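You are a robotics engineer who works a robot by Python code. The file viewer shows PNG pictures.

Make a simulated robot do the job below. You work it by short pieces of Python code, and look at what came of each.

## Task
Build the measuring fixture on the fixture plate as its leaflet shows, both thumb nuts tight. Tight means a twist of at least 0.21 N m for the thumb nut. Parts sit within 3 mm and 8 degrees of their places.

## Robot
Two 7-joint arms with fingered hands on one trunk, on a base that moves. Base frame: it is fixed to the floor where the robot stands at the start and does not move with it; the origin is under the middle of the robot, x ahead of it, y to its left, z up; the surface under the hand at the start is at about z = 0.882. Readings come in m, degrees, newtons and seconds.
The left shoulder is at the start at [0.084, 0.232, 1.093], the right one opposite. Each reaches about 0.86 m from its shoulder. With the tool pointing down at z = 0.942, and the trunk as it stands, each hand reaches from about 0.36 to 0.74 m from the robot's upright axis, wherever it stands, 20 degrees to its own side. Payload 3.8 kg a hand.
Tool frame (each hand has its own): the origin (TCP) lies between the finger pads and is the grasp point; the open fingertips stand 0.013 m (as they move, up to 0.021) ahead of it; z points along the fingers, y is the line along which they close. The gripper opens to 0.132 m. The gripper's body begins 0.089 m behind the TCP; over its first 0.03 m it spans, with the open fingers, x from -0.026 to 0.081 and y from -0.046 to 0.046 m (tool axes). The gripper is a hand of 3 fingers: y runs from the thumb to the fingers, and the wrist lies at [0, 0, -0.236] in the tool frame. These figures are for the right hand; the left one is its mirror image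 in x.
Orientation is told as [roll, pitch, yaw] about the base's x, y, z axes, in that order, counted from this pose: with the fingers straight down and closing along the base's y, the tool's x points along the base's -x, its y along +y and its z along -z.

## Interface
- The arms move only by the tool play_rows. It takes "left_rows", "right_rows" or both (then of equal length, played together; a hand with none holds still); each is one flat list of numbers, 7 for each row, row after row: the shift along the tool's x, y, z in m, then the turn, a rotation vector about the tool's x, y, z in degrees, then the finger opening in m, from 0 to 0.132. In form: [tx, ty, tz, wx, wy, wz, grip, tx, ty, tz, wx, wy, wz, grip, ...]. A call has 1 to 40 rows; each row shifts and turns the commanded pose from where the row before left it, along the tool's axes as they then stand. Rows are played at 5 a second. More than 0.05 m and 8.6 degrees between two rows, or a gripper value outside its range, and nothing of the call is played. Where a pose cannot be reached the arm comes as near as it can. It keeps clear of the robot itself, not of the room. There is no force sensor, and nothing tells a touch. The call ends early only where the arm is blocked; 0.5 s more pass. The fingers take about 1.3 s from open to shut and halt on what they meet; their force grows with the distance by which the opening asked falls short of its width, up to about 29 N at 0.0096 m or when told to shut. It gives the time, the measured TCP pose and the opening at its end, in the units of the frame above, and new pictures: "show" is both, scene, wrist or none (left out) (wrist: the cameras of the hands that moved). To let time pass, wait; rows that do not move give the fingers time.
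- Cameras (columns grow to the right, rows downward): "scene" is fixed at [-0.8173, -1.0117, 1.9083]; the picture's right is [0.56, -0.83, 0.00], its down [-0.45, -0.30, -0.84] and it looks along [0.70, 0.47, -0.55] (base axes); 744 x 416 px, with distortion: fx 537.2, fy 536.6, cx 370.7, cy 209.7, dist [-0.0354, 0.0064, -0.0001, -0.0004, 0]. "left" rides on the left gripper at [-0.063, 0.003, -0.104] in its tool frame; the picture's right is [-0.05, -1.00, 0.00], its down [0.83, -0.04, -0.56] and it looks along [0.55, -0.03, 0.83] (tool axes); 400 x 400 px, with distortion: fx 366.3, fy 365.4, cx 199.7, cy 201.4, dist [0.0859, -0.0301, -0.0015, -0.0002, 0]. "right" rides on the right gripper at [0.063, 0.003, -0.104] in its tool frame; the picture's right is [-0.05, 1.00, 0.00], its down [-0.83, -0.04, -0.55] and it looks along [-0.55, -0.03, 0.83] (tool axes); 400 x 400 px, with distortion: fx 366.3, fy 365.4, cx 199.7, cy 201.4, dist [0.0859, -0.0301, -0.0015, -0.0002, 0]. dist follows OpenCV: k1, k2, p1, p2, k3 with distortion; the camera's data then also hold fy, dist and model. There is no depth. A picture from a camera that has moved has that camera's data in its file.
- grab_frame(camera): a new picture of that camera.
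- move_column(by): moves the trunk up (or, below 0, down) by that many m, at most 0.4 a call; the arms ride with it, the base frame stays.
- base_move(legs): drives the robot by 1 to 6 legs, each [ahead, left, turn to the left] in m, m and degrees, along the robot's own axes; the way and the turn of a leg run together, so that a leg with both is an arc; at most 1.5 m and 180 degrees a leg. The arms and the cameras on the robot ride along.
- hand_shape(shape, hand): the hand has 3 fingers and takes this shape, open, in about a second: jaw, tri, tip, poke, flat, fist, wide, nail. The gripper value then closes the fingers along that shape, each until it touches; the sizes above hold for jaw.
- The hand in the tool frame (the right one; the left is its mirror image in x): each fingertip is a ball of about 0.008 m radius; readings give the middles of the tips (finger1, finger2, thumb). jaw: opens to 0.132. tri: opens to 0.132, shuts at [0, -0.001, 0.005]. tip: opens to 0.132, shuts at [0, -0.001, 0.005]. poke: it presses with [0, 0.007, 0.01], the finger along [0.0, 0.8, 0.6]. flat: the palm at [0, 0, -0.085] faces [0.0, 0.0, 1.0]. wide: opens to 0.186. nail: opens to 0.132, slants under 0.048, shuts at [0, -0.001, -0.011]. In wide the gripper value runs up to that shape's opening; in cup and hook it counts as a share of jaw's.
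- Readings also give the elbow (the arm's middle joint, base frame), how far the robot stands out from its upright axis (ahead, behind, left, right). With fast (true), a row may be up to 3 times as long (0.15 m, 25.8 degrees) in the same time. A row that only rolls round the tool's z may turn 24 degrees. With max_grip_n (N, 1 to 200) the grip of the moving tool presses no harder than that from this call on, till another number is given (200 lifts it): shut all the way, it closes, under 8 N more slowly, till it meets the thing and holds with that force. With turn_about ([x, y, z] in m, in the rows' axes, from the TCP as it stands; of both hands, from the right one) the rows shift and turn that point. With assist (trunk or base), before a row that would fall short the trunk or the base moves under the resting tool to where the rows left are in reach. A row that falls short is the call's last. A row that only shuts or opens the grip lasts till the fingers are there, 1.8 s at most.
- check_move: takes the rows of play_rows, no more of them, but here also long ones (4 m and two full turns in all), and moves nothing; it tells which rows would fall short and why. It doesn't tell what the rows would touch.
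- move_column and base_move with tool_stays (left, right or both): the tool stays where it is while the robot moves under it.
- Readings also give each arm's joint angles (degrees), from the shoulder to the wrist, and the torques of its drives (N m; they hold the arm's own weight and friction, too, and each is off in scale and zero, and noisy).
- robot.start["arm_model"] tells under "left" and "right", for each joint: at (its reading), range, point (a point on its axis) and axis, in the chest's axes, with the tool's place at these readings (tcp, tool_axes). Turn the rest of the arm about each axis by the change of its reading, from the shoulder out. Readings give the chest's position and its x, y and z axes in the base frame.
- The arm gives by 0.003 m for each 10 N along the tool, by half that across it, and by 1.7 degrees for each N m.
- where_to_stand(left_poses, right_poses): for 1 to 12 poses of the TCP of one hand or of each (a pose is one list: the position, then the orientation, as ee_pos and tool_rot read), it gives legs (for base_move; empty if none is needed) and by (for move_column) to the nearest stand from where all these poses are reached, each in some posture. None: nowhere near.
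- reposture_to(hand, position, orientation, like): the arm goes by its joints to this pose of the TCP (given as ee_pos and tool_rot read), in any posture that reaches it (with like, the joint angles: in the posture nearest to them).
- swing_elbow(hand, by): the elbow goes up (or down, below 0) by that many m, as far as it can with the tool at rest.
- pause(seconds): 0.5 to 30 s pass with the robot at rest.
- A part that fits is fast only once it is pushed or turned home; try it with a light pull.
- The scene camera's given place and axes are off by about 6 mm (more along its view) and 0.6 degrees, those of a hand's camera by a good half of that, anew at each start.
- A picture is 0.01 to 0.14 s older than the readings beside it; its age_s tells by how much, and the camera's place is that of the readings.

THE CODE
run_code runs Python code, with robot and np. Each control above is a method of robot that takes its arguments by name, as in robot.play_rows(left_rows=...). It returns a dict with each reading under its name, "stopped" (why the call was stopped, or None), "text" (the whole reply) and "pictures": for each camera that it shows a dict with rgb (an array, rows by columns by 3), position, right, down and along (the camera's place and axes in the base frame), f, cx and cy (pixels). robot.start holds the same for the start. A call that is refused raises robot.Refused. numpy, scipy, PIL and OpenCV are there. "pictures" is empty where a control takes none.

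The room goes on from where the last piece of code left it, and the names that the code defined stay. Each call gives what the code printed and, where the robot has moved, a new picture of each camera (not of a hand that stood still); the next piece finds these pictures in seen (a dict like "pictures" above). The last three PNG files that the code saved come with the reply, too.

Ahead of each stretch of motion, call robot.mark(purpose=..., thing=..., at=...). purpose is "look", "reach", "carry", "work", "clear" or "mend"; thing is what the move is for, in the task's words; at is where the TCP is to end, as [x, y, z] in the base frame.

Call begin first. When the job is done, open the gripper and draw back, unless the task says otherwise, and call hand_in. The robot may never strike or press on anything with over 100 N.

Request:
begin()

```text
The code runs in /workdir/runs/start0.
time_s: 0.0
left_ee_pos: [0.3032, -0.0068, 1.2023]
left_tool_rot: [0.1, 0.0, 0.0]
left_opening: 0.1317
left_shape: jaw
left_fingertips: [[-0.0129, 0.0734, 0.0046], [0.0121, 0.0742, 0.0043], [-0.0001, -0.0748, 0.0034]]
left_joint angles: [150.4, 40.9, -54.4, 92.1, -48.7, 115.2, 12.1]
left_joint torques: [9.43, 5.09, 4.41, -2.34, -0.21, 0.17, -0.13]
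left_elbow: [0.3353, 0.2572, 1.292]
right_ee_pos: [0.2943, -0.4131, 1.1084]
right_tool_rot: [0.0, 0.0, 0.0]
right_opening: 0.1321
right_shape: jaw
right_fingertips: [[0.0122, 0.0738, 0.0051], [-0.0121, 0.0736, 0.0051], [0.0005, -0.0755, 0.004]]
right_joint angles: [69.2, 146.7, -26.6, 113.4, -39.6, 95.6, 102.2]
right_joint torques: [1.14, 7.08, 4.12, -4.37, 0.08, 0.02, 0.02]
right_elbow: [0.0029, -0.4538, 1.2963]
trunk travel left (down, up): [-0.375, 0.107]
robot x, y, heading: [0.0014, -0.0037, -0.2]
stands out: [0.41, 0.28, 0.321, 0.53]
chest position: [0.0413, 0.0001, 1.0742]
chest axes: [[0.8929, 0.0, -0.4503], [0.0, 1.0, 0.0], [0.4503, 0.0, 0.8929]]
at 0 s; pictures: scene, right, left
```

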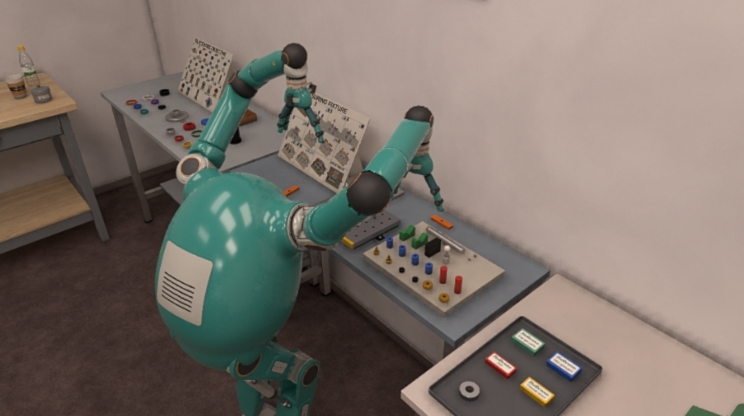

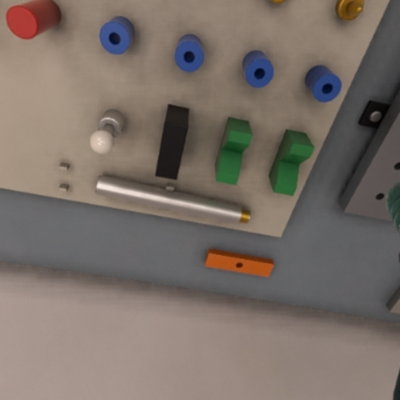

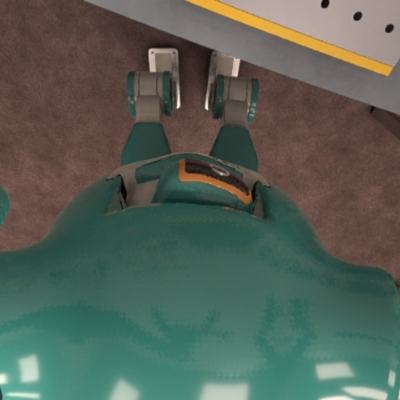

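```python
import numpy as np, cv2, json
from PIL import Image
s=robot.start
print(s.keys())
for k,v in s['pictures'].items():
    print(k,{a:(b if a!='rgb' else b.shape) for a,b in v.items()})
print(s['arm_model'])
def save(img,name,box=None,sc=3):
    a=img
    if box: a=img[box[1]:box[3],box[0]:box[2]]
    a=cv2.resize(a,None,fx=sc,fy=sc,interpolation=cv2.INTER_CUBIC)
    Image.fromarray(a).save(name)
save(s['pictures']['scene']['rgb'],'a.png',(250,70,560,340),4)
save(s['pictures']['right']['rgb'],'b.png',None,3)
```

```text
dict_keys(['stopped', 'text', 'time_s', 'left_ee_pos', 'left_tool_rot', 'left_opening', 'left_shape', 'left_fingertips', 'left_joint angles', 'left_joint torques', 'left_elbow', 'right_ee_pos', 'right_tool_rot', 'right_opening', 'right_shape', 'right_fingertips', 'right_joint angles', 'right_joint torques', 'right_elbow', 'trunk travel left (down, up)', 'robot x, y, heading', 'stands out', 'chest position', 'chest axes', 'pictures', 'arm_model'])
scene {'position': array([-0.8173, -1.0117,  1.9083]), 'right': array([ 0.5571, -0.8304,  0.    ]), 'down': array([-0.4535, -0.3042, -0.8377]), 'along': array([ 0.6957,  0.4667, -0.5461]), 'f': 537.2, 'cx': 370.7, 'cy': 209.7, 'fy': 536.6, 'dist': array([-0.0354,  0.0064, -0.0001, -0.0004,  0.    ]), 'model': 'radial', 'age_s': 0.069, 'rgb': (416, 744, 3)}
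right {'position': array([ 0.2312, -0.4105,  1.2139]), 'right': array([0.0527, 0.9986, 0.0018]), 'down': array([ 0.8303, -0.0448,  0.5554]), 'along': array([ 0.5548, -0.0279, -0.8316]), 'f': 366.3, 'cx': 199.7, 'cy': 201.4, 'fy': 365.4, 'dist': array([ 0.0859, -0.0301, -0.0015, -0.0002,  0.    ]), 'model': 'radial', 'age_s': 0.029, 'rgb': (400, 400, 3)}
left {'position': array([ 3.6700e-01, -1.1000e-03,  1.3064e+00]), 'right': array([ 5.230e-02, -9.987e-01,  7.000e-04]), 'down': array([-0.8317, -0.0432,  0.5535]), 'along': array([-0.5526, -0.0294, -0.8328]), 'f': 366.3, 'cx': 199.7, 'cy': 201.4, 'fy': 365.4, 'dist': array([ 0.0859, -0.0301, -0.0015, -0.0002,  0.    ]), 'model': 'radial', 'age_s': 0.023, 'rgb': (400, 400, 3)}
{'left': {'at': [150.42, 40.89, -54.37, 92.09, -48.67, 115.16, 12.14], 'range': [[-66.0, 170.0], [-23.0, 147.0], [-147.0, 147.0], [2.0, 144.0], [-164.0, 164.0], [-115.0, 115.0], [-172.0, 172.0]], 'point': [[0.02, 0.1739, 0.0], [0.0301, 0.2316, 0.0364], [0.0738, 0.246, 0.1215], [0.1656, 0.2535, 0.3296], [0.1441, 0.1727, 0.384], [0.071, -0.0063, 0.4435], [0.0957, -0.0063, 0.3944]], 'axis': [[0.0, -0.9553, -0.2955], [-0.8697, -0.1459, 0.4716], [-0.452, -0.1487, -0.8795], [0.8225, -0.4512, -0.3464], [0.3615, 0.8848, -0.294], [0.8729, -0.2104, 0.4402], [-0.4503, 0.0001, 0.8929]], 'slides': [False, False, False, False, False, False, False], 'tcp': [0.1774, -0.0064, 0.2325], 'tool_axes': [[-0.8929, 0.0, -0.4503], [0.0001, 1.0, -0.0001], [0.4503, -0.0001, -0.8929]]}, 'right': {'at': [69.18, 146.68, -26.6, 113.41, -39.64, 95.57, 102.22], 'range': [[-66.0, 170.0], [-23.0, 147.0], [-147.0, 147.0], [2.0, 144.0], [-164.0, 164.0], [-115.0, 115.0], [-172.0, 172.0]], 'point': [[0.02, -0.1739, 0.0], [0.0391, -0.239, 0.0126], [-0.0184, -0.3039, 0.0555], [-0.1336, -0.457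, 0.1784], [-0.0637, -0.4559, 0.2495], [0.1031, -0.4134, 0.3559], [0.1279, -0.4134, 0.3068]], 'axis': [[0.0, -0.9553, 0.2955], [-0.3555, -0.2762, -0.8929], [-0.5944, -0.6705, 0.444], [-0.4858, 0.7394, 0.4662], [0.8243, 0.21, 0.5258], [-0.1886, 0.9775, -0.0948], [0.4513, 0.0005, -0.8924]], 'slides': [False, False, False, False, False, False, False], 'tcp': [0.2098, -0.4133, 0.1449], 'tool_axes': [[-0.8924, 0.0006, -0.4513], [0.0003, 1.0, 0.0007], [0.4513, 0.0005, -0.8924]]}}
at 0 s; pictures: a.png, b.png
```

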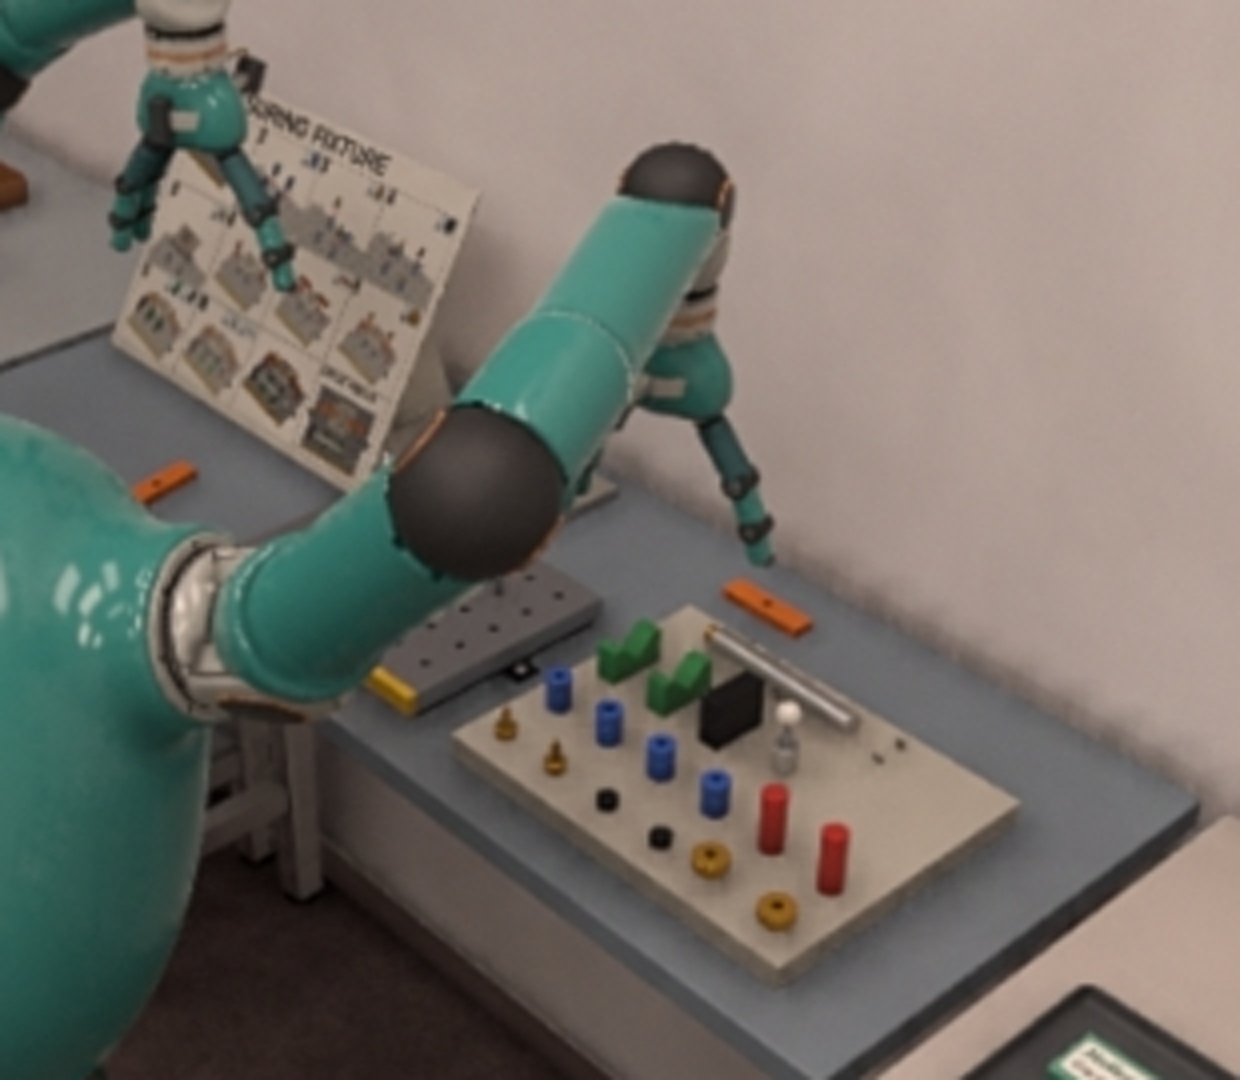

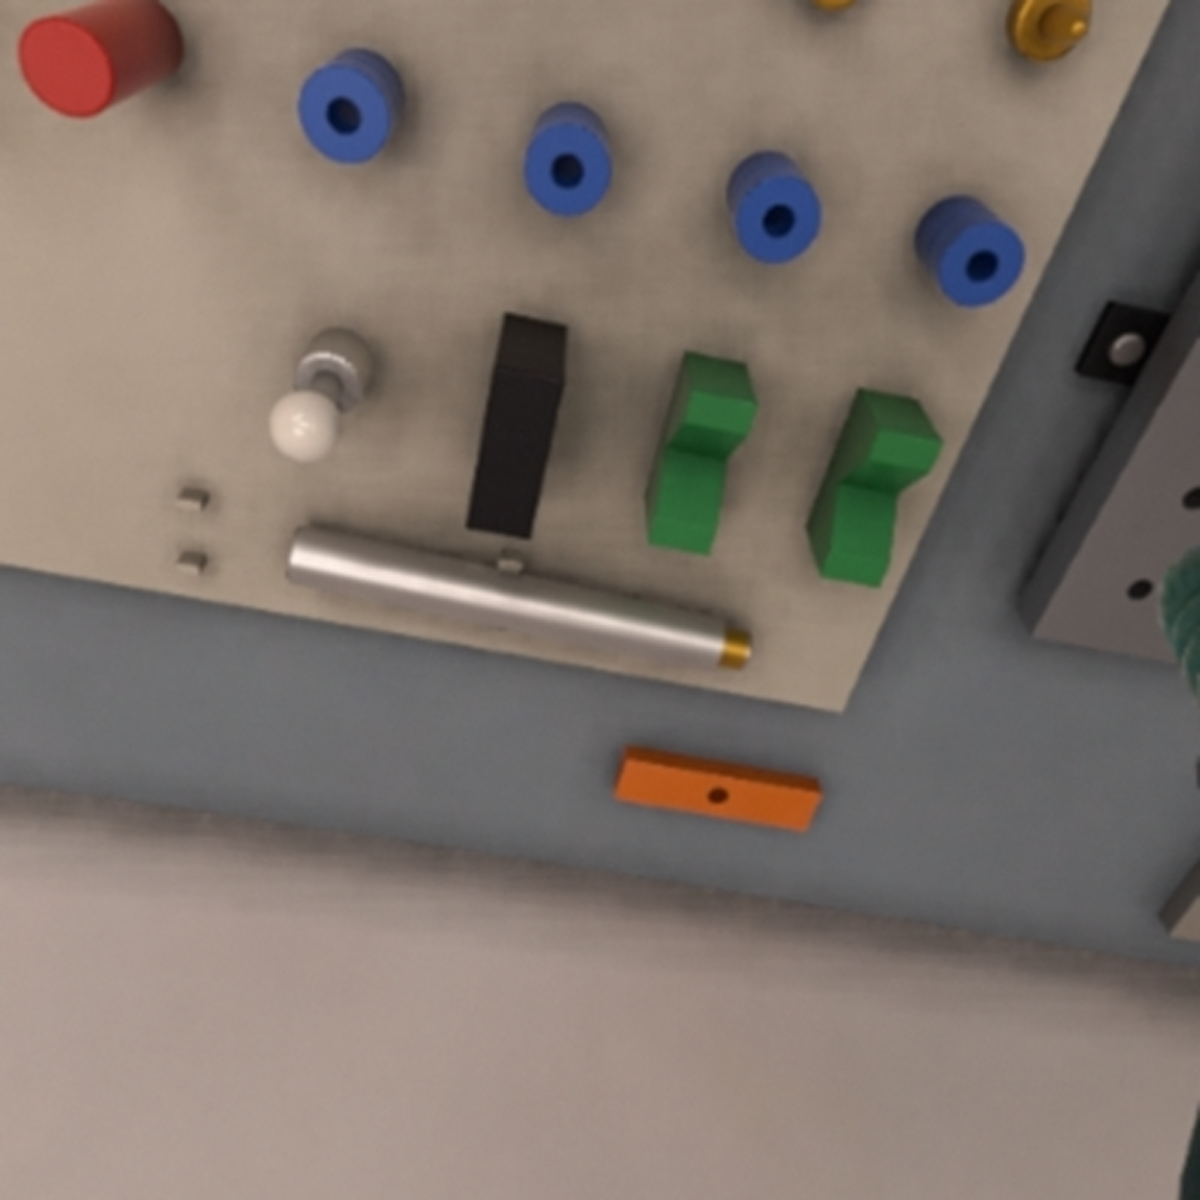

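```python
from scipy.spatial.transform import Rotation as Rot
np.set_printoptions(precision=4,suppress=True,linewidth=160)
def Kd(p): return np.array([[p['f'],0,p['cx']],[0,p['fy'],p['cy']],[0,0,1.]]),np.array(p['dist'],float)
def camR(p):
    M=np.stack([p['right'],p['down'],p['along']],1)
    u,_,vt=np.linalg.svd(M); return u@vt
def ray(p,uv):
    K,d=Kd(p); x=cv2.undistortPoints(np.array(uv,float).reshape(-1,1,2),K,d).reshape(-1,2)
    v=np.c_[x,np.ones(len(x))]@camR(p).T
    return v/np.linalg.norm(v,axis=1,keepdims=True)
def onz(p,uv,z):
    v=ray(p,uv); o=np.array(p['position']); t=(z-o[2])/v[:,2]
    r=o+v*t[:,None]
    return r[0] if np.ndim(uv)==1 else r
def proj(p,X):
    K,d=Kd(p); X=np.array(X,float); one=X.ndim==1
    Xc=(X.reshape(-1,3)-p['position'])@camR(p)
    r=cv2.projectPoints(Xc,np.zeros(3),np.zeros(3),K,d)[0].reshape(-1,2)
    return r[0] if one else r
def tri(obs):
    A=np.zeros((3,3));b=np.zeros(3)
    for p,uv in obs:
        v=ray(p,uv)[0];M=np.eye(3)-np.outer(v,v);A+=M;b+=M@p['position']
    X=np.linalg.solve(A,b)
    return X,[np.round(proj(p,X)-uv,1) for p,uv in obs]
S0=s['pictures']['scene'];R0=s['pictures']['right'];L0=s['pictures']['left']
def sc(x,y): return (250+(x+.5)/4-.5,70+(y+.5)/4-.5)
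def r3(x,y): return ((x+.5)/3-.5,(y+.5)/3-.5)
for n,a,b in [('orange hole',(767,603),(717,795)),('tray corner',(690,605),(843,712)),('ball',(789,713),(303,427)),('blue1',(558,674),(981,265)),('blue4',(715,778),(343,115)),('red',(774,792),(66,66)),('plate c',(603,602),(1035,637))]:
    print(n,tri([(S0,sc(*a)),(R0,r3(*b))]))
for n,a in [('leaf bl',(112,342)),('leaf br',(345,492)),('orange2',(160,483)),('table c',(1198,803)),('table near',(820,1075)),('table near',(330,715)),('plate near',(412,715))]:
    print(n,onz(S0,sc(*a),0.882))
for n,a in [('tray',(452,735)),('tray',(782,965)),('tray',(1020,802)),('tray',(690,605))]:
    print(n,onz(S0,sc(*a),0.895))
for z in (1.05,1.1,1.15,1.2): print(z,onz(S0,sc(480,192),z))
```

```text
orange hole (array([ 0.5358, -0.3826,  0.9015]), [array([-1.1,  0.9]), array([-1.7,  3.6])])
tray corner (array([ 0.481 , -0.3404,  0.9168]), [array([-0.8,  0.3]), array([-1.7,  1.9])])
ball (array([ 0.3493, -0.4946,  0.9531]), [array([-1. ,  0.6]), array([-2.5,  3.7])])
blue1 (array([ 0.3192, -0.3189,  0.9371]), [array([0.5, 0.1]), array([ 2. , -0.8])])
blue4 (array([ 0.2794, -0.4742,  0.9314]), [array([-0.6,  0.2]), array([-1.7,  1.8])])
red (array([ 0.2654, -0.5267,  0.9511]), [array([-0.8,  0.3]), array([-2.4,  3.2])])
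plate c (array([ 0.4525, -0.2773,  0.9132]), [array([-0.1, -0. ]), array([-0.2,  0.1])])
leaf bl [0.6198 0.4176 0.882 ]
leaf br [0.5144 0.0359 0.882 ]
orange2 [0.4318 0.188  0.882 ]
table c [ 0.5112 -0.7636  0.882 ]
table near [ 0.1078 -0.6502  0.882 ]
table near [ 0.2369 -0.1581  0.882 ]
plate near [ 0.2729 -0.2118  0.882 ]
tray [ 0.2555 -0.2621  0.895 ]
tray [ 0.1715 -0.5889  0.895 ]
tray [ 0.4223 -0.6563  0.895 ]
tray [ 0.5125 -0.3269  0.895 ]
1.05 [0.8311 0.0993 1.05  ]
1.1 [0.7351 0.0346 1.1   ]
1.15 [ 0.6391 -0.0302  1.15  ]
1.2 [ 0.543  -0.0949  1.2   ]
at 0 s; pictures: none, as the robot has not moved
```

```python
RZ0=np.diag([-1.,1,-1])
def Rof(rpy): return Rot.from_euler('xyz',rpy,degrees=True).as_matrix()@RZ0
def rpyof(R): return Rot.from_matrix(R@RZ0).as_euler('xyz',degrees=True)
cmd={h:dict(p=np.array(s[h+'_ee_pos'],float),R=Rof(s[h+'_tool_rot']),g=0.132) for h in('left','right')}
last=s
def path_poses(h,wps,step=0.04,ang=7.5,start=None):
    """wps: list of (p,R,g[,n]) ; straight segments"""
    c=start or cmd[h]; p,R,g=c['p'].copy(),c['R'].copy(),c['g']; out=[]
    for w in wps:
        p1=p if w[0] is None else np.array(w[0],float); R1=R if w[1] is None else w[1]; g1=g if w[2] is None else w[2]
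        rv=Rot.from_matrix(R.T@R1).as_rotvec()
        n=int(max(1,np.ceil(np.linalg.norm(p1-p)/step-1e-9),np.ceil(np.degrees(np.linalg.norm(rv))/ang-1e-9)))
        if len(w)>3: n=w[3]
        for i in range(1,n+1):
            t=i/n; out.append((p+(p1-p)*t,R@Rot.from_rotvec(rv*t).as_matrix(),g+(g1-g)*t))
        p,R,g=p1,R1,g1
    return out
def rows_of(h,poses,start=None):
    c=start or cmd[h]; p,R=c['p'],c['R']; rows=[]
    for p1,R1,g in poses:
        rows+=list(R.T@(p1-p))+list(np.degrees(Rot.from_matrix(R.T@R1).as_rotvec()))+[float(g)]
        p,R=p1,R1
    return [float(x) for x in rows]
CAMP={'left':np.array([-0.063,0.003,-0.104]),'right':np.array([0.063,0.003,-0.104])}
def tcp_for_cam(h,c,R): return np.array(c)-R@CAMP[h]
print(np.array(s['left_ee_pos']).tolist(), s['left_tool_rot'])
n_leaf=np.array([-0.81,0.22,0.54]); c_leaf=np.array([0.645,0.205,1.008]); u_leaf=np.array([-0.266,-0.964,0]); v_leaf=np.cross(n_leaf,u_leaf)
print(v_leaf)
Ra=Rof([0,-33.5,-15]); pa=tcp_for_cam('left',[0.41,-0.06,1.27],Ra); print(pa)
for d,pit,du in[(0.42,-75,0),(0.40,-70,0),(0.3,-80,0),(0.24,-85,0.1),(0.24,-85,-0.1)]:
    Rb=Rof([0,pit,-15]); al=Rb@np.array([0.55,-0.03,0.83]); pb=tcp_for_cam('left',c_leaf+du*u_leaf-d*al,Rb)
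    r=robot.check_move(left_rows=rows_of('left',path_poses('left',[(pa,Ra,None,1),(pb,Rb,None,1)])))
    print(d,pit,pb,r['text'])
```

```text
[0.3032, -0.0068, 1.2023] [0.1, 0.0, 0.0]
[ 0.5206 -0.1436  0.8394]
[ 0.4139 -0.0642  1.1485]
0.42 -75 [0.4613 0.2642 1.2336] every row is in reach
left fingertips at the last pose, as now bent (base frame): [[0.489, 0.334, 1.243], [0.483, 0.336, 1.22], [0.446, 0.191, 1.232]]
0.4 -70 [0.4922 0.2552 1.2335] every row is in reach
left fingertips at the last pose, as now bent (base frame): [[0.521, 0.325, 1.242], [0.513, 0.327, 1.22], [0.477, 0.182, 1.232]]
0.3 -80 [0.5257 0.2432 1.1336] every row is in reach
left fingertips at the last pose, as now bent (base frame): [[0.553, 0.313, 1.144], [0.549, 0.314, 1.12], [0.511, 0.17, 1.132]]
0.24 -85 [0.5337 0.1356 1.085 ] left hand would fall short: row 2 (row 2: joint 4, 6 at its end (1 is at the shoulder); short by 0.07 m and 15.0 degrees; the last pose is in reach with the trunk moved by -0.05 m; with assist the robot looks for a place from which the rows are in reach)
left fingertips at the last pose, as now bent (base frame): [[0.56, 0.206, 1.096], [0.558, 0.206, 1.072], [0.519, 0.062, 1.084]]
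0.24 -85 [0.5869 0.3284 1.085 ] left hand would fall short: row 2 (row 2: joint 5 at its end (1 is at the shoulder); short by 0.037 m and 4.0 degrees; another posture of the arm reaches the last pose; with assist the robot looks for a place from which the rows are in reach)
left fingertips at the last pose, as now bent (base frame): [[0.613, 0.399, 1.095], [0.611, 0.399, 1.072], [0.572, 0.255, 1.084]]
at 0 s; pictures: scene
```

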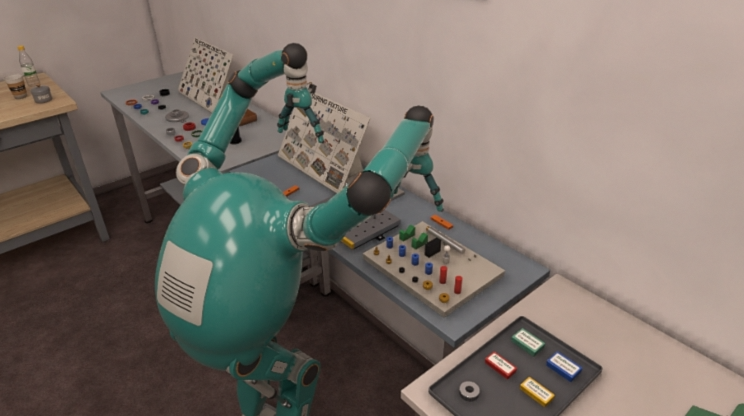

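```python
def play(left=None,right=None,show='none',**kw):
    global last
    n=max(len(left or []),len(right or []))
    a={}
    P={}
    for h,ps in(('left',left),('right',right)):
        if ps:
            ps=list(ps)+[ps[-1]]*(n-len(ps)); P[h]=ps
    i=0
    while i<n:
        a={h+'_rows':rows_of(h,ps[i:i+40]) for h,ps in P.items()}
        if show!='none' and i+40>=n: a['show']=show
        r=robot.play_rows(**a,**kw); last=r
        for h,ps in P.items():
            q=ps[i:i+40][-1]; cmd[h]=dict(p=q[0].copy(),R=q[1].copy(),g=q[2])
        if r['stopped']:
            print('STOPPED',r['stopped']); print(r['text']); break
        i+=40
    for h in P: rep(h)
    return r
def rep(h):
    r=last; e=np.array(r[h+'_ee_pos'])-cmd[h]['p']; er=np.degrees(Rot.from_matrix(Rof(r[h+'_tool_rot'])@cmd[h]['R'].T).as_rotvec())
    print(h,'t',r['time_s'],'pos',r[h+'_ee_pos'],'rot',r[h+'_tool_rot'],'err mm',np.round(e*1000,1),'deg',np.round(er,1),'open',r[h+'_opening'],'\n   q',r[h+'_joint angles'],'tq',r[h+'_joint torques'])
def go(h,wps,step=0.04,ang=7.5,**kw): return play(**{h:path_poses(h,wps,step,ang)},**kw)
def snap(cam,n=6):
    ims=[];
    for i in range(n):
        r=robot.grab_frame(camera=cam); p=r['pictures'][cam]; ims.append(p['rgb'].astype(np.float32))
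    p=dict(p); p['avg']=np.mean(ims,0); p['rgb']=np.clip(p['avg']+.5,0,255).astype(np.uint8)
    return p
robot.mark(purpose='look',thing='fixture plate and leaflet',at=list(map(float,pa)))
r=go('left',[(pa,Ra,None)])
P1=snap('left'); save(P1['rgb'],'a.png',None,3); print(r['text'])
```

```text
left t 1.5 pos [0.4142, -0.0654, 1.1478] rot [0.1, -33.5, -15.3] err mm [ 0.3 -1.2 -0.7] deg [ 0.1 -0.  -0.2] open 0.1317 
   q [147.9, 41.0, -63.4, 106.7, -84.9, 98.4, -4.1] tq [9.72, 5.99, 5.16, -2.37, -0.78, 0.06, -0.08]
time_s: 1.5
left_ee_pos: [0.4142, -0.0654, 1.1478]
left_tool_rot: [0.1, -33.5, -15.3]
left_opening: 0.1317
left_shape: jaw
left_fingertips: [[-0.0129, 0.0734, 0.0046], [0.0121, 0.0742, 0.0043], [-0.0001, -0.0748, 0.0034]]
left_joint angles: [147.9, 41.0, -63.4, 106.7, -84.9, 98.4, -4.1]
left_joint torques: [9.72, 5.99, 5.16, -2.37, -0.78, 0.06, -0.08]
left_elbow: [0.3487, 0.2538, 1.2819]
right_ee_pos: [0.2943, -0.4131, 1.1084]
right_tool_rot: [0.0, 0.0, 0.0]
right_opening: 0.1321
right_shape: jaw
right_fingertips: [[0.0122, 0.0738, 0.0051], [-0.0121, 0.0736, 0.0051], [0.0005, -0.0755, 0.004]]
right_joint angles: [69.2, 146.7, -26.6, 113.4, -39.6, 95.5, 102.2]
right_joint torques: [1.4, 6.91, 3.82, -4.52, 0.07, 0.04, 0.0]
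right_elbow: [0.0029, -0.4538, 1.2963]
left joints allow a turn about the tool's z of: [160.0, -180.0]
trunk travel left (down, up): [-0.375, 0.107]
robot x, y, heading: [0.0014, -0.0037, -0.2]
stands out: [0.458, 0.28, 0.318, 0.53]
chest position: [0.0412, 0.0001, 1.0744]
chest axes: [[0.893, 0.0, -0.45], [0.0, 1.0, 0.0], [0.45, 0.0, 0.893]]
at 2 s; pictures: scene, left, a.png
```

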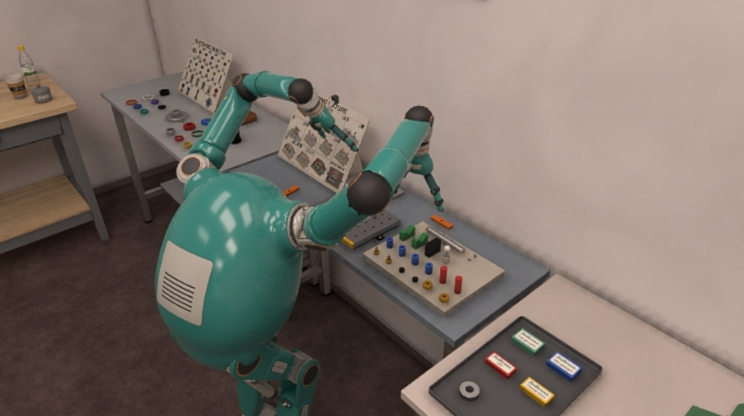

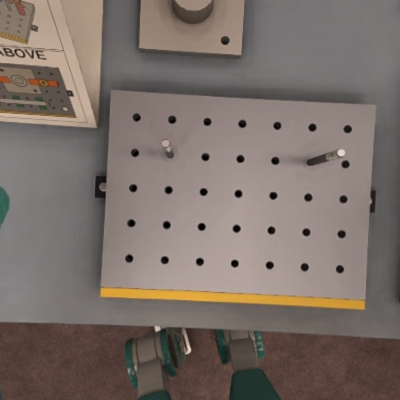

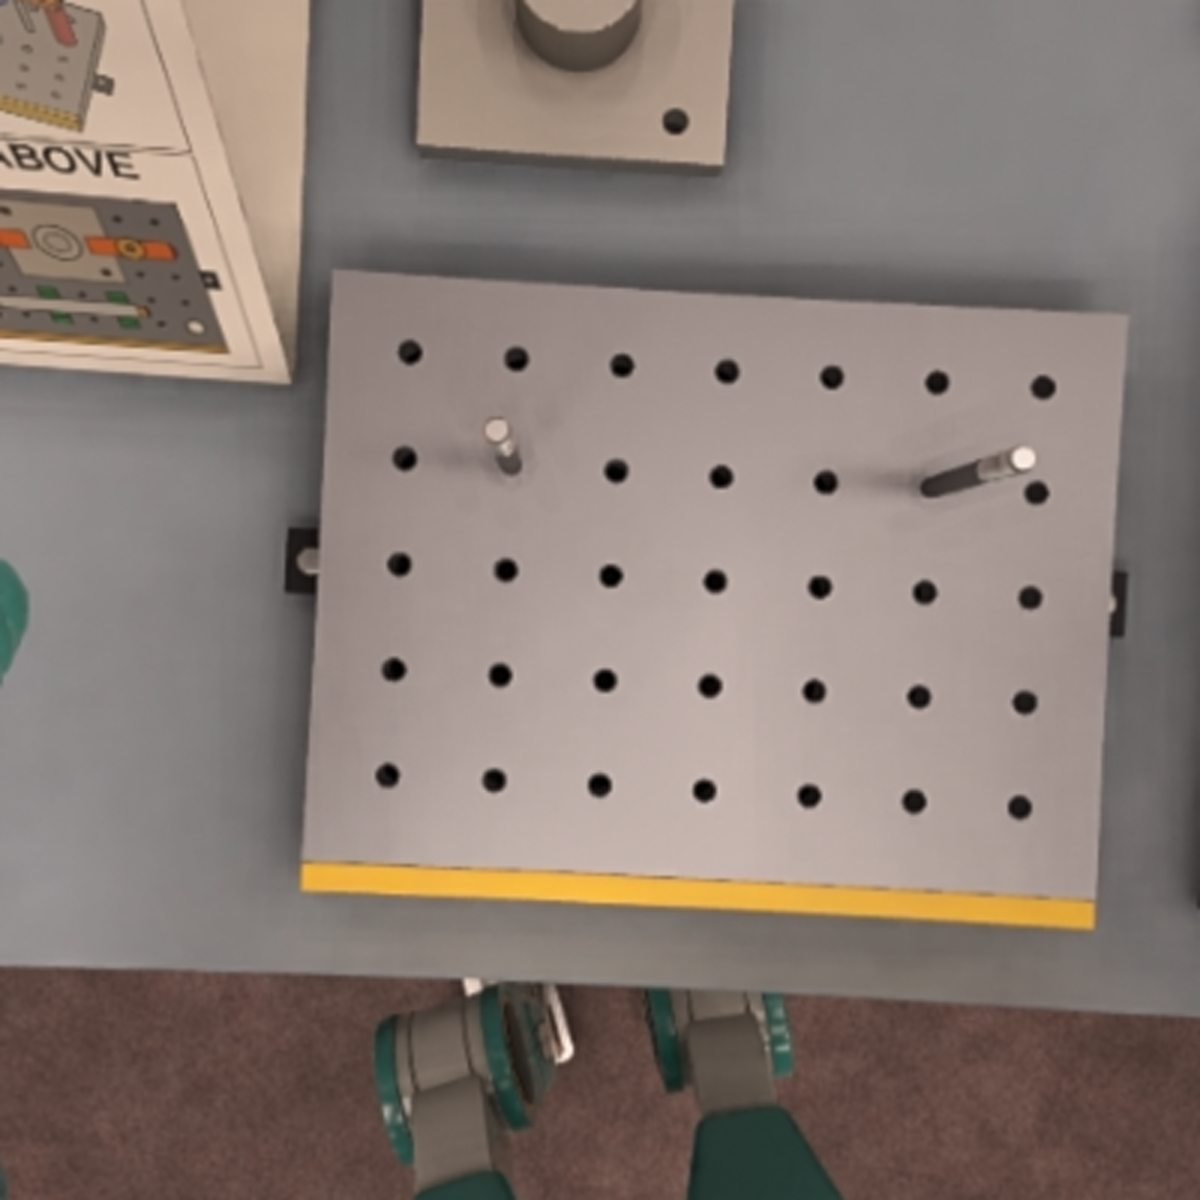

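```python
print(tri([(S0,sc(345,492)),(P1,r3(290,382))]), onz(P1,r3(290,382),0.882))
Rb=Rof([0,-80,-15]); al=Rb@np.array([0.55,-0.03,0.83]); pb=tcp_for_cam('left',c_leaf-0.39*al,Rb); print(pb)
ps=path_poses('left',[(pb,Rb,None)])
print(robot.check_move(left_rows=rows_of('left',ps))['text'])
```

```text
(array([0.4989, 0.0169, 0.8964]), [array([ 1.5, -0. ]), array([-3.4,  4.1])]) [0.5057 0.0156 0.882 ]
[0.4637 0.2626 1.1953]
left hand would fall short: row 7, 8 (row 7: joint 4 at its end (1 is at the shoulder); short by 0.009 m and 1.0 degrees; another posture of the arm reaches the last pose; with assist the robot looks for a place from which the rows are in reach)
left fingertips at the last pose, as now bent (base frame): [[0.491, 0.333, 1.205], [0.487, 0.334, 1.182], [0.449, 0.189, 1.194]]
at 2 s; pictures: scene
```

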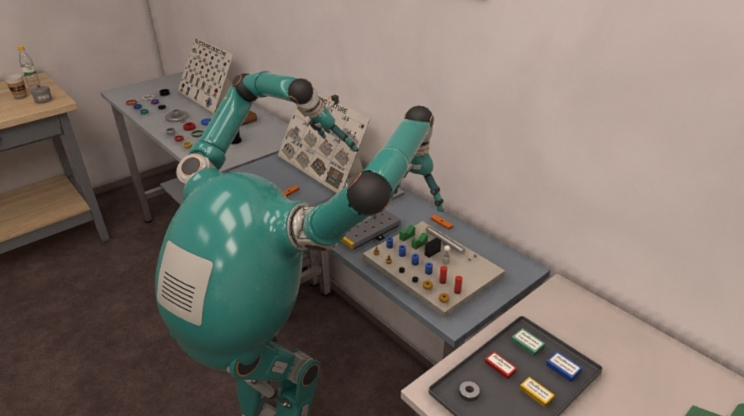

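```python
Rb=Rof([0,-72,-15]); al=Rb@np.array([0.55,-0.03,0.83]); pb=tcp_for_cam('left',c_leaf+[0,-0.01,0]-0.39*al,Rb); print(pb)
ps=path_poses('left',[(pb,Rb,None)])
t=robot.check_move(left_rows=rows_of('left',ps))['text']; print(t)
if t.startswith('every'):
    robot.mark(purpose='look',thing='leaflet',at=list(map(float,pb)))
    r=play(left=ps)
    LF1=snap('left',10); save(LF1['rgb'],'a.png',None,4)
```

```text
[0.4906 0.2454 1.22  ]
every row is in reach
left fingertips at the last pose, as now bent (base frame): [[0.519, 0.315, 1.229], [0.512, 0.317, 1.206], [0.476, 0.172, 1.218]]
left t 4.0 pos [0.4922, 0.2451, 1.2188] rot [-0.9, -72.0, -14.1] err mm [ 1.6 -0.3 -1.2] deg [-0.3  0.1  0. ] open 0.1317 
   q [121.7, 112.5, -50.5, 135.9, -100.6, 57.3, -34.4] tq [3.2, 0.98, 4.39, -2.55, -0.95, -0.19, -0.04]
at 4 s; pictures: scene, left, a.png
```

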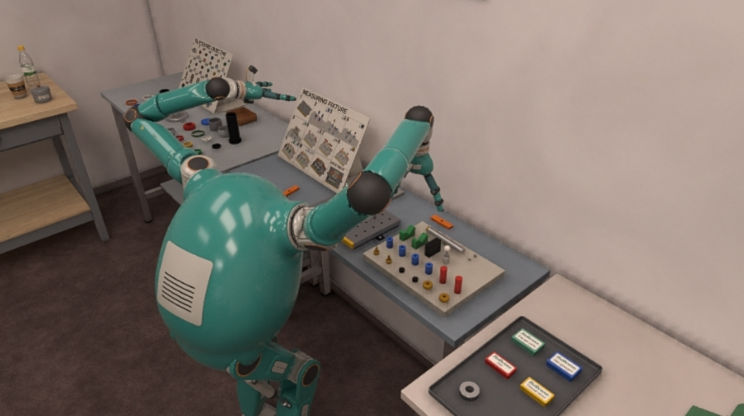

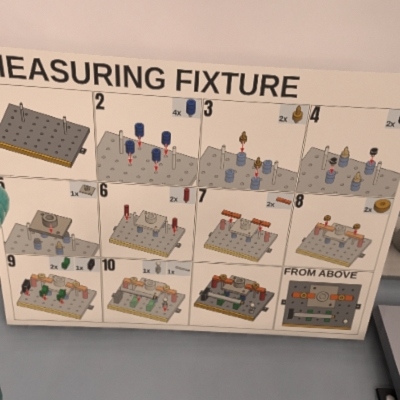

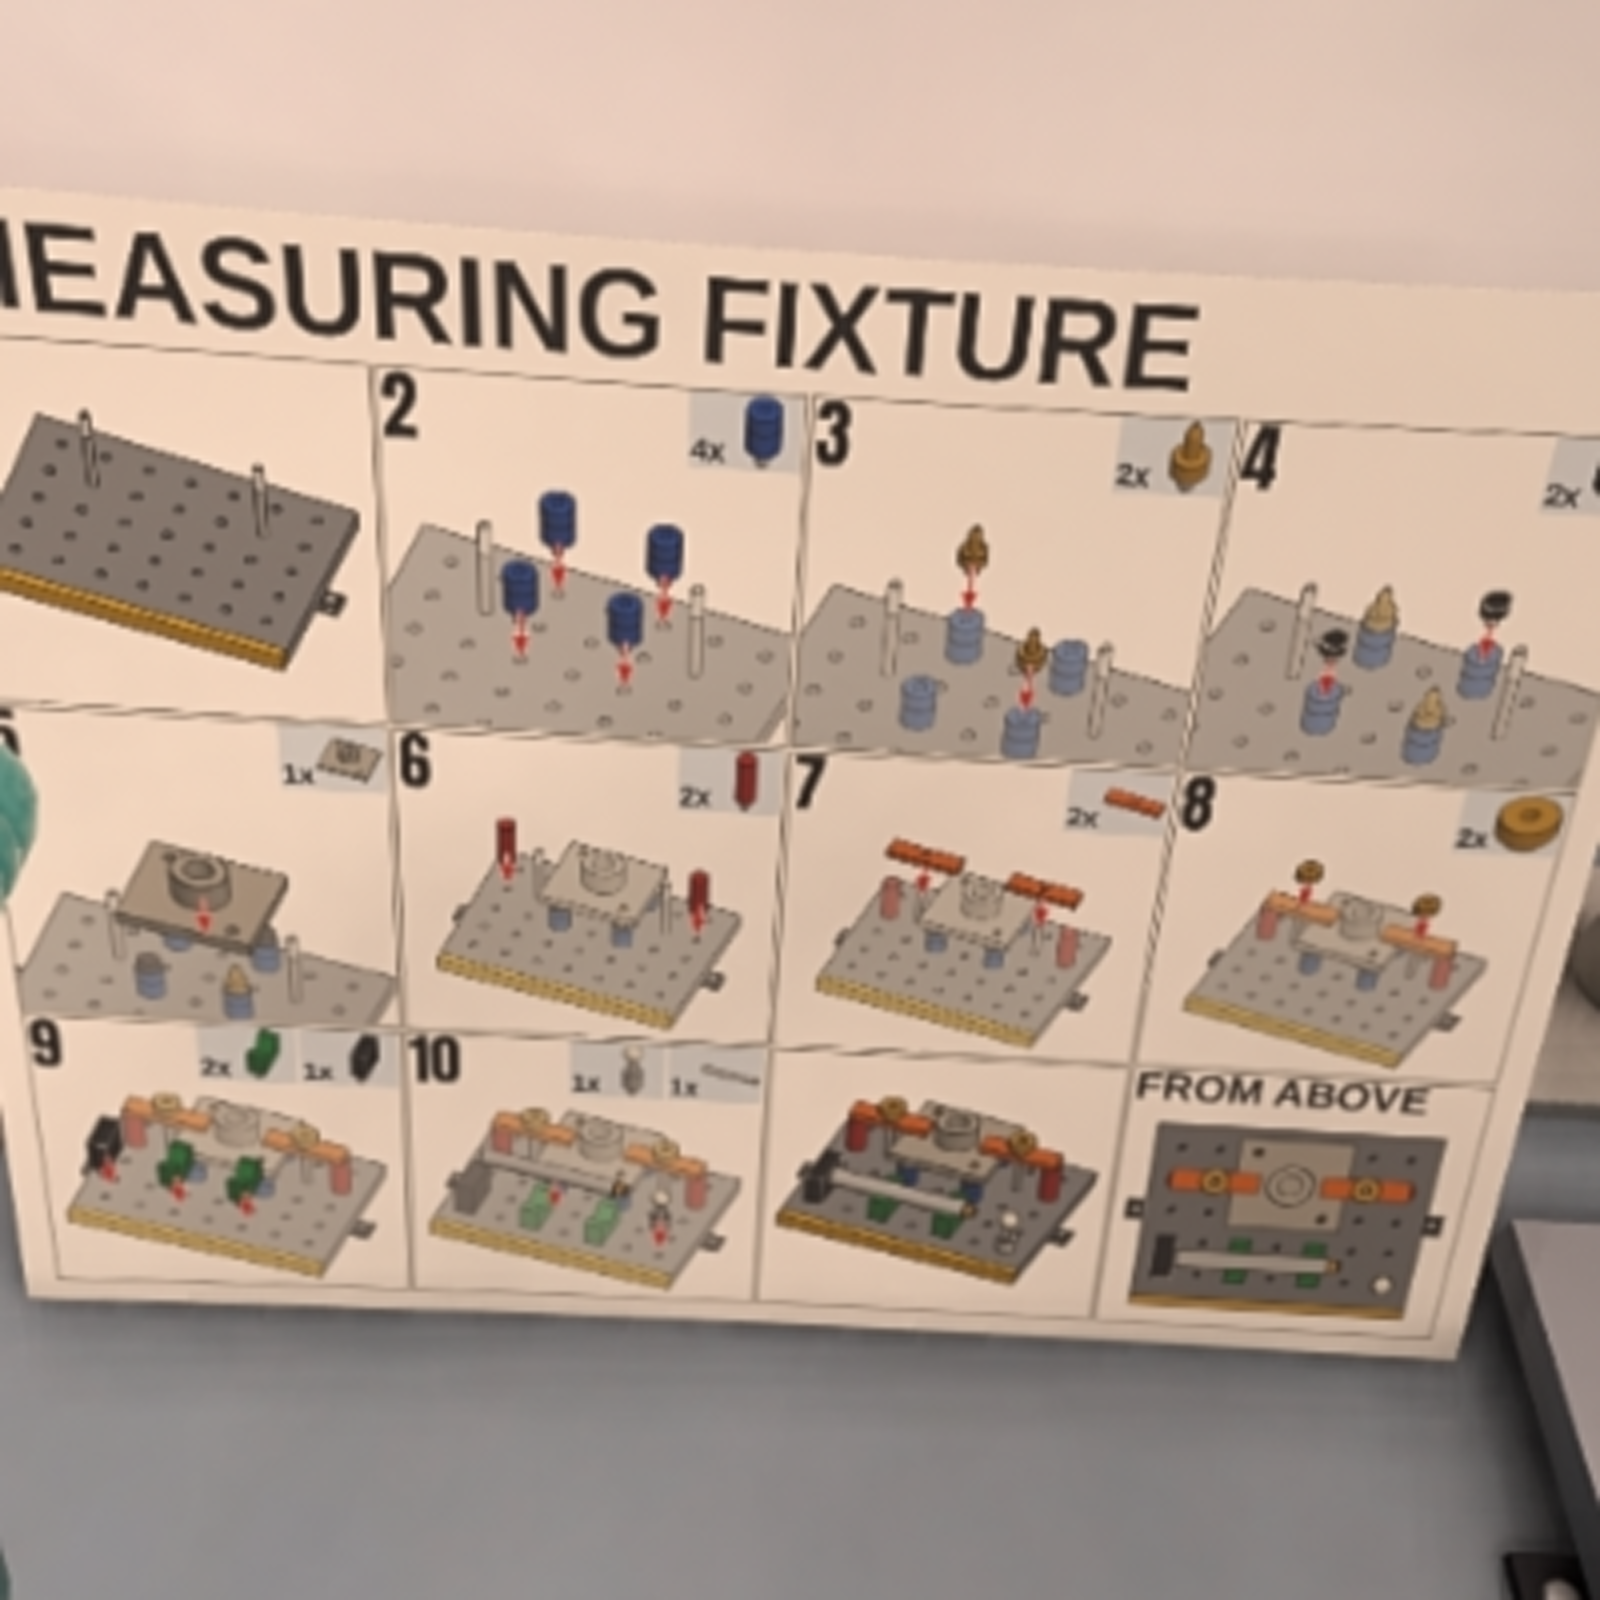

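```python
def up(p,box,sc,sharp=0.0,gain=1.0,name=None):
    a=p['avg'] if 'avg' in p else p['rgb'].astype(np.float32)
    a=a[box[1]:box[3],box[0]:box[2]]
    a=cv2.resize(a,None,fx=sc,fy=sc,interpolation=cv2.INTER_LANCZOS4)
    if sharp: a=a+sharp*(a-cv2.GaussianBlur(a,(0,0),sc*1.0))
    a=np.clip(a*gain,0,255).astype(np.uint8)
    if name: Image.fromarray(a).save(name)
    return a
up(LF1,(190,255,380,340),8,0.8,name='a.png');up(LF1,(5,250,195,330),8,0.8,name='b.png');up(LF1,(95,90,400,200),5,0.8,name='c.png')
```

```text
at 4 s; pictures: a.png, b.png, c.png
```

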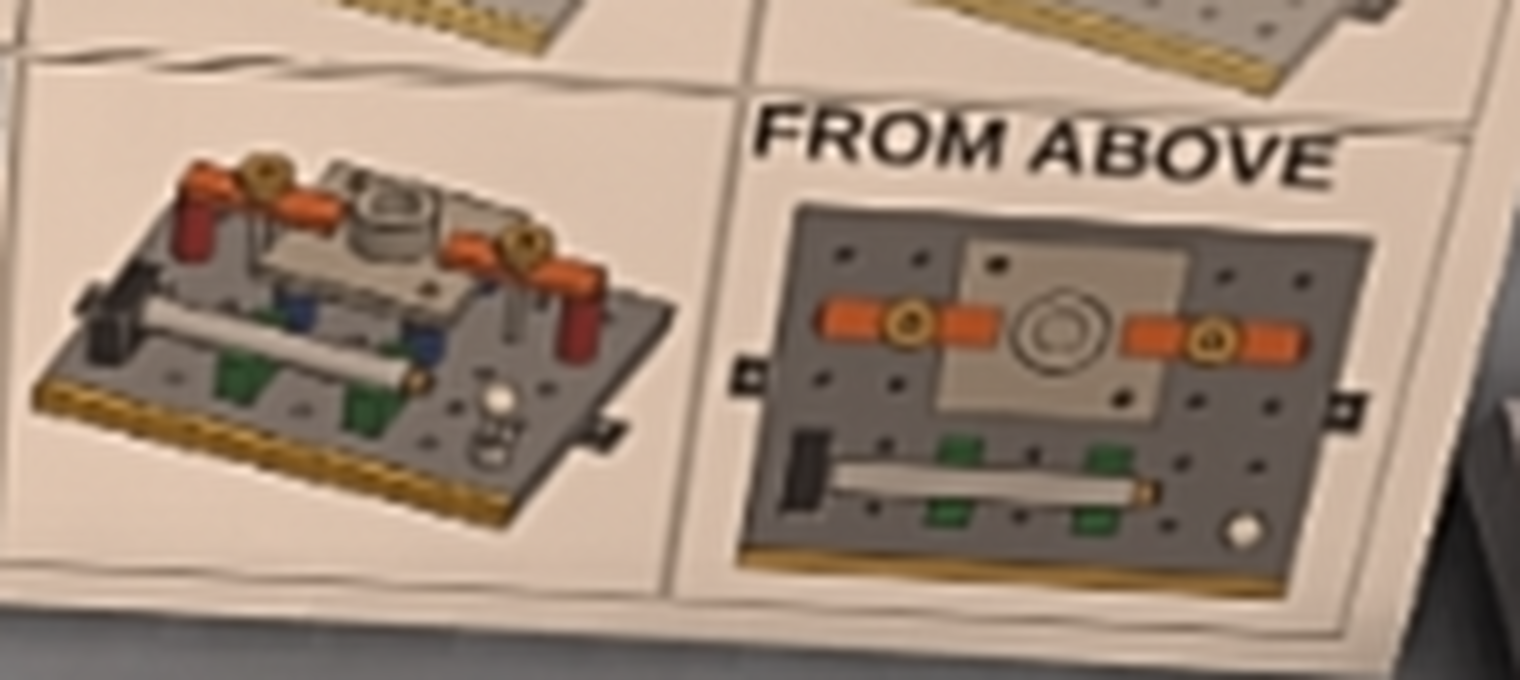

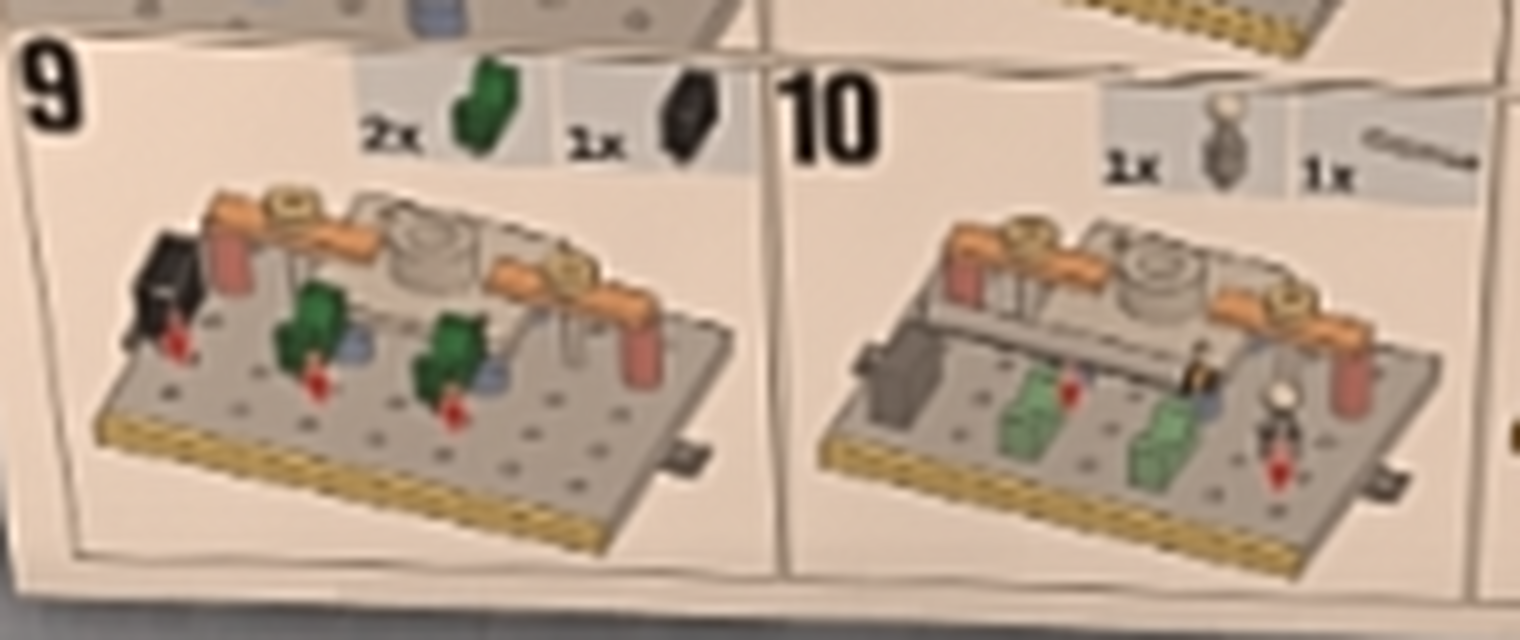

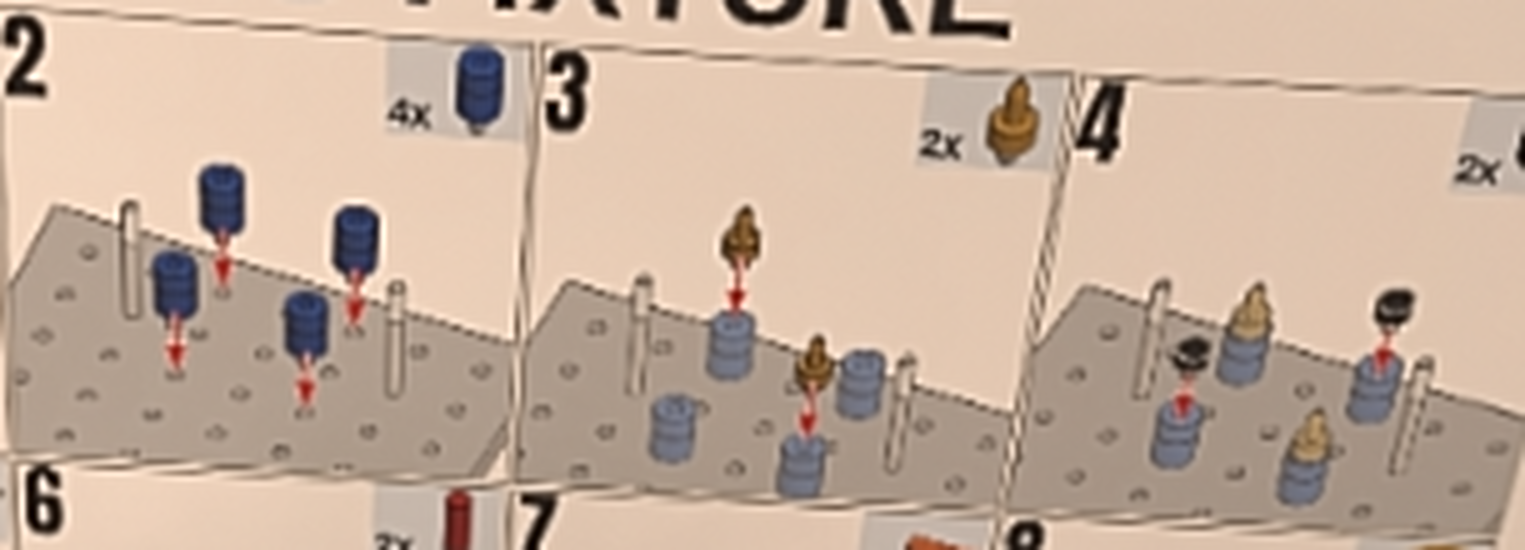

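```python
from scipy.optimize import least_squares
def gray(p): return (p['avg'] if 'avg' in p else p['rgb'].astype(np.float32)).mean(2)
def dark_centroid(p,uv,r=7,it=3):
    g=gray(p); uv=np.array(uv,float)
    for _ in range(it):
        yy,xx=np.mgrid[0:g.shape[0],0:g.shape[1]]
        d=np.hypot(xx-uv[0],yy-uv[1]); ring=(d>r)&(d<r+2); m=d<=r
        bg=np.median(g[ring]); lo=np.percentile(g[m],5)
        w=np.clip((bg-g-0.15*(bg-lo))/(0.7*(bg-lo)),0,1)*m
        uv=np.array([(w*xx).sum(),(w*yy).sum()])/w.sum()
    return uv,w.sum()
H1={}
for c in range(7):
    for r_ in range(5):
        if r_==1 and c in(1,5,6): continue
        g0=np.array(r3(410,352))+c*np.array([35.15,1.9])+r_*np.array([-1.85,35.2])
        H1[(c,r_)]=dark_centroid(P1,g0)
print(np.mean([2*np.sqrt(v[1]/np.pi) for v in H1.values()]))
def gridpt(x,c,r_,pitch=0.035):
    th=x[3]; e1=np.array([np.cos(th),np.sin(th),0]); e2=np.array([-np.sin(th),np.cos(th),0])
    return np.array(x[:3])+pitch*((2-r_)*e1+(3-c)*e2)
f=lambda x:np.concatenate([proj(P1,gridpt(x,*k))-v[0] for k,v in H1.items()])
o=least_squares(f,[0.41,-0.11,0.905,-0.26]); print(o.x,np.degrees(o.x[3]),np.std(o.fun)); G=o.x
print('stud tops',tri([(P1,r3(1021,458)),(S0,sc(500,565))]))
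for c,uv in((1,(497,430)),(5,(1021,458))):
    b=gridpt(G,c,1); o2=least_squares(lambda h:proj(P1,b+[0,0,h[0]])-r3(*uv),[0.07]); print(c,b,o2.x,o2.fun)
for n,uv in[('wp bl',(417,143)),('wp br',(724,165)),('wp hole',(675,121))]: print(n,onz(P1,r3(*uv),0.892))
for n,uv in[('bl',(333,268)),('br',(1128,315)),('fl',(303,862)),('fr',(1095,900))]: print(n,onz(P1,r3(*uv),G[2]))
print(onz(R0,r3(1035,637),G[2]),onz(R0,r3(1140,589),G[2]),gridpt(G,6,0))
SC1=snap('scene',10); up(SC1,(330,195,520,320),8,0.8,name='a.png')
RR0=snap('right',10)
```

```text
7.5668516
[ 0.4064 -0.1109  0.9031 -0.2735] -15.669547107086819 0.046092511149140133
stud tops (array([ 0.4205, -0.2005,  0.9404]), [array([-2.3,  3.1]), array([ 0.9, -0.4])])
1 [ 0.459  -0.053   0.9031] [0.0735] [-0.3865  0.1682]
5 [ 0.4212 -0.1878  0.9031] [0.073] [0.1057 0.3362]
wp bl [ 0.572 -0.046  0.892]
wp br [ 0.5436 -0.1457  0.892 ]
wp hole [ 0.5613 -0.1326  0.892 ]
bl [ 0.5337 -0.0107  0.9031]
br [ 0.4624 -0.2627  0.9031]
fl [0.3458 0.0419 0.9031]
fr [ 0.2754 -0.2104  0.9031]
[ 0.4598 -0.2727  0.9031] [ 0.4419 -0.242   0.9031] [ 0.4454 -0.2309  0.9031]
at 4 s; pictures: a.png
```

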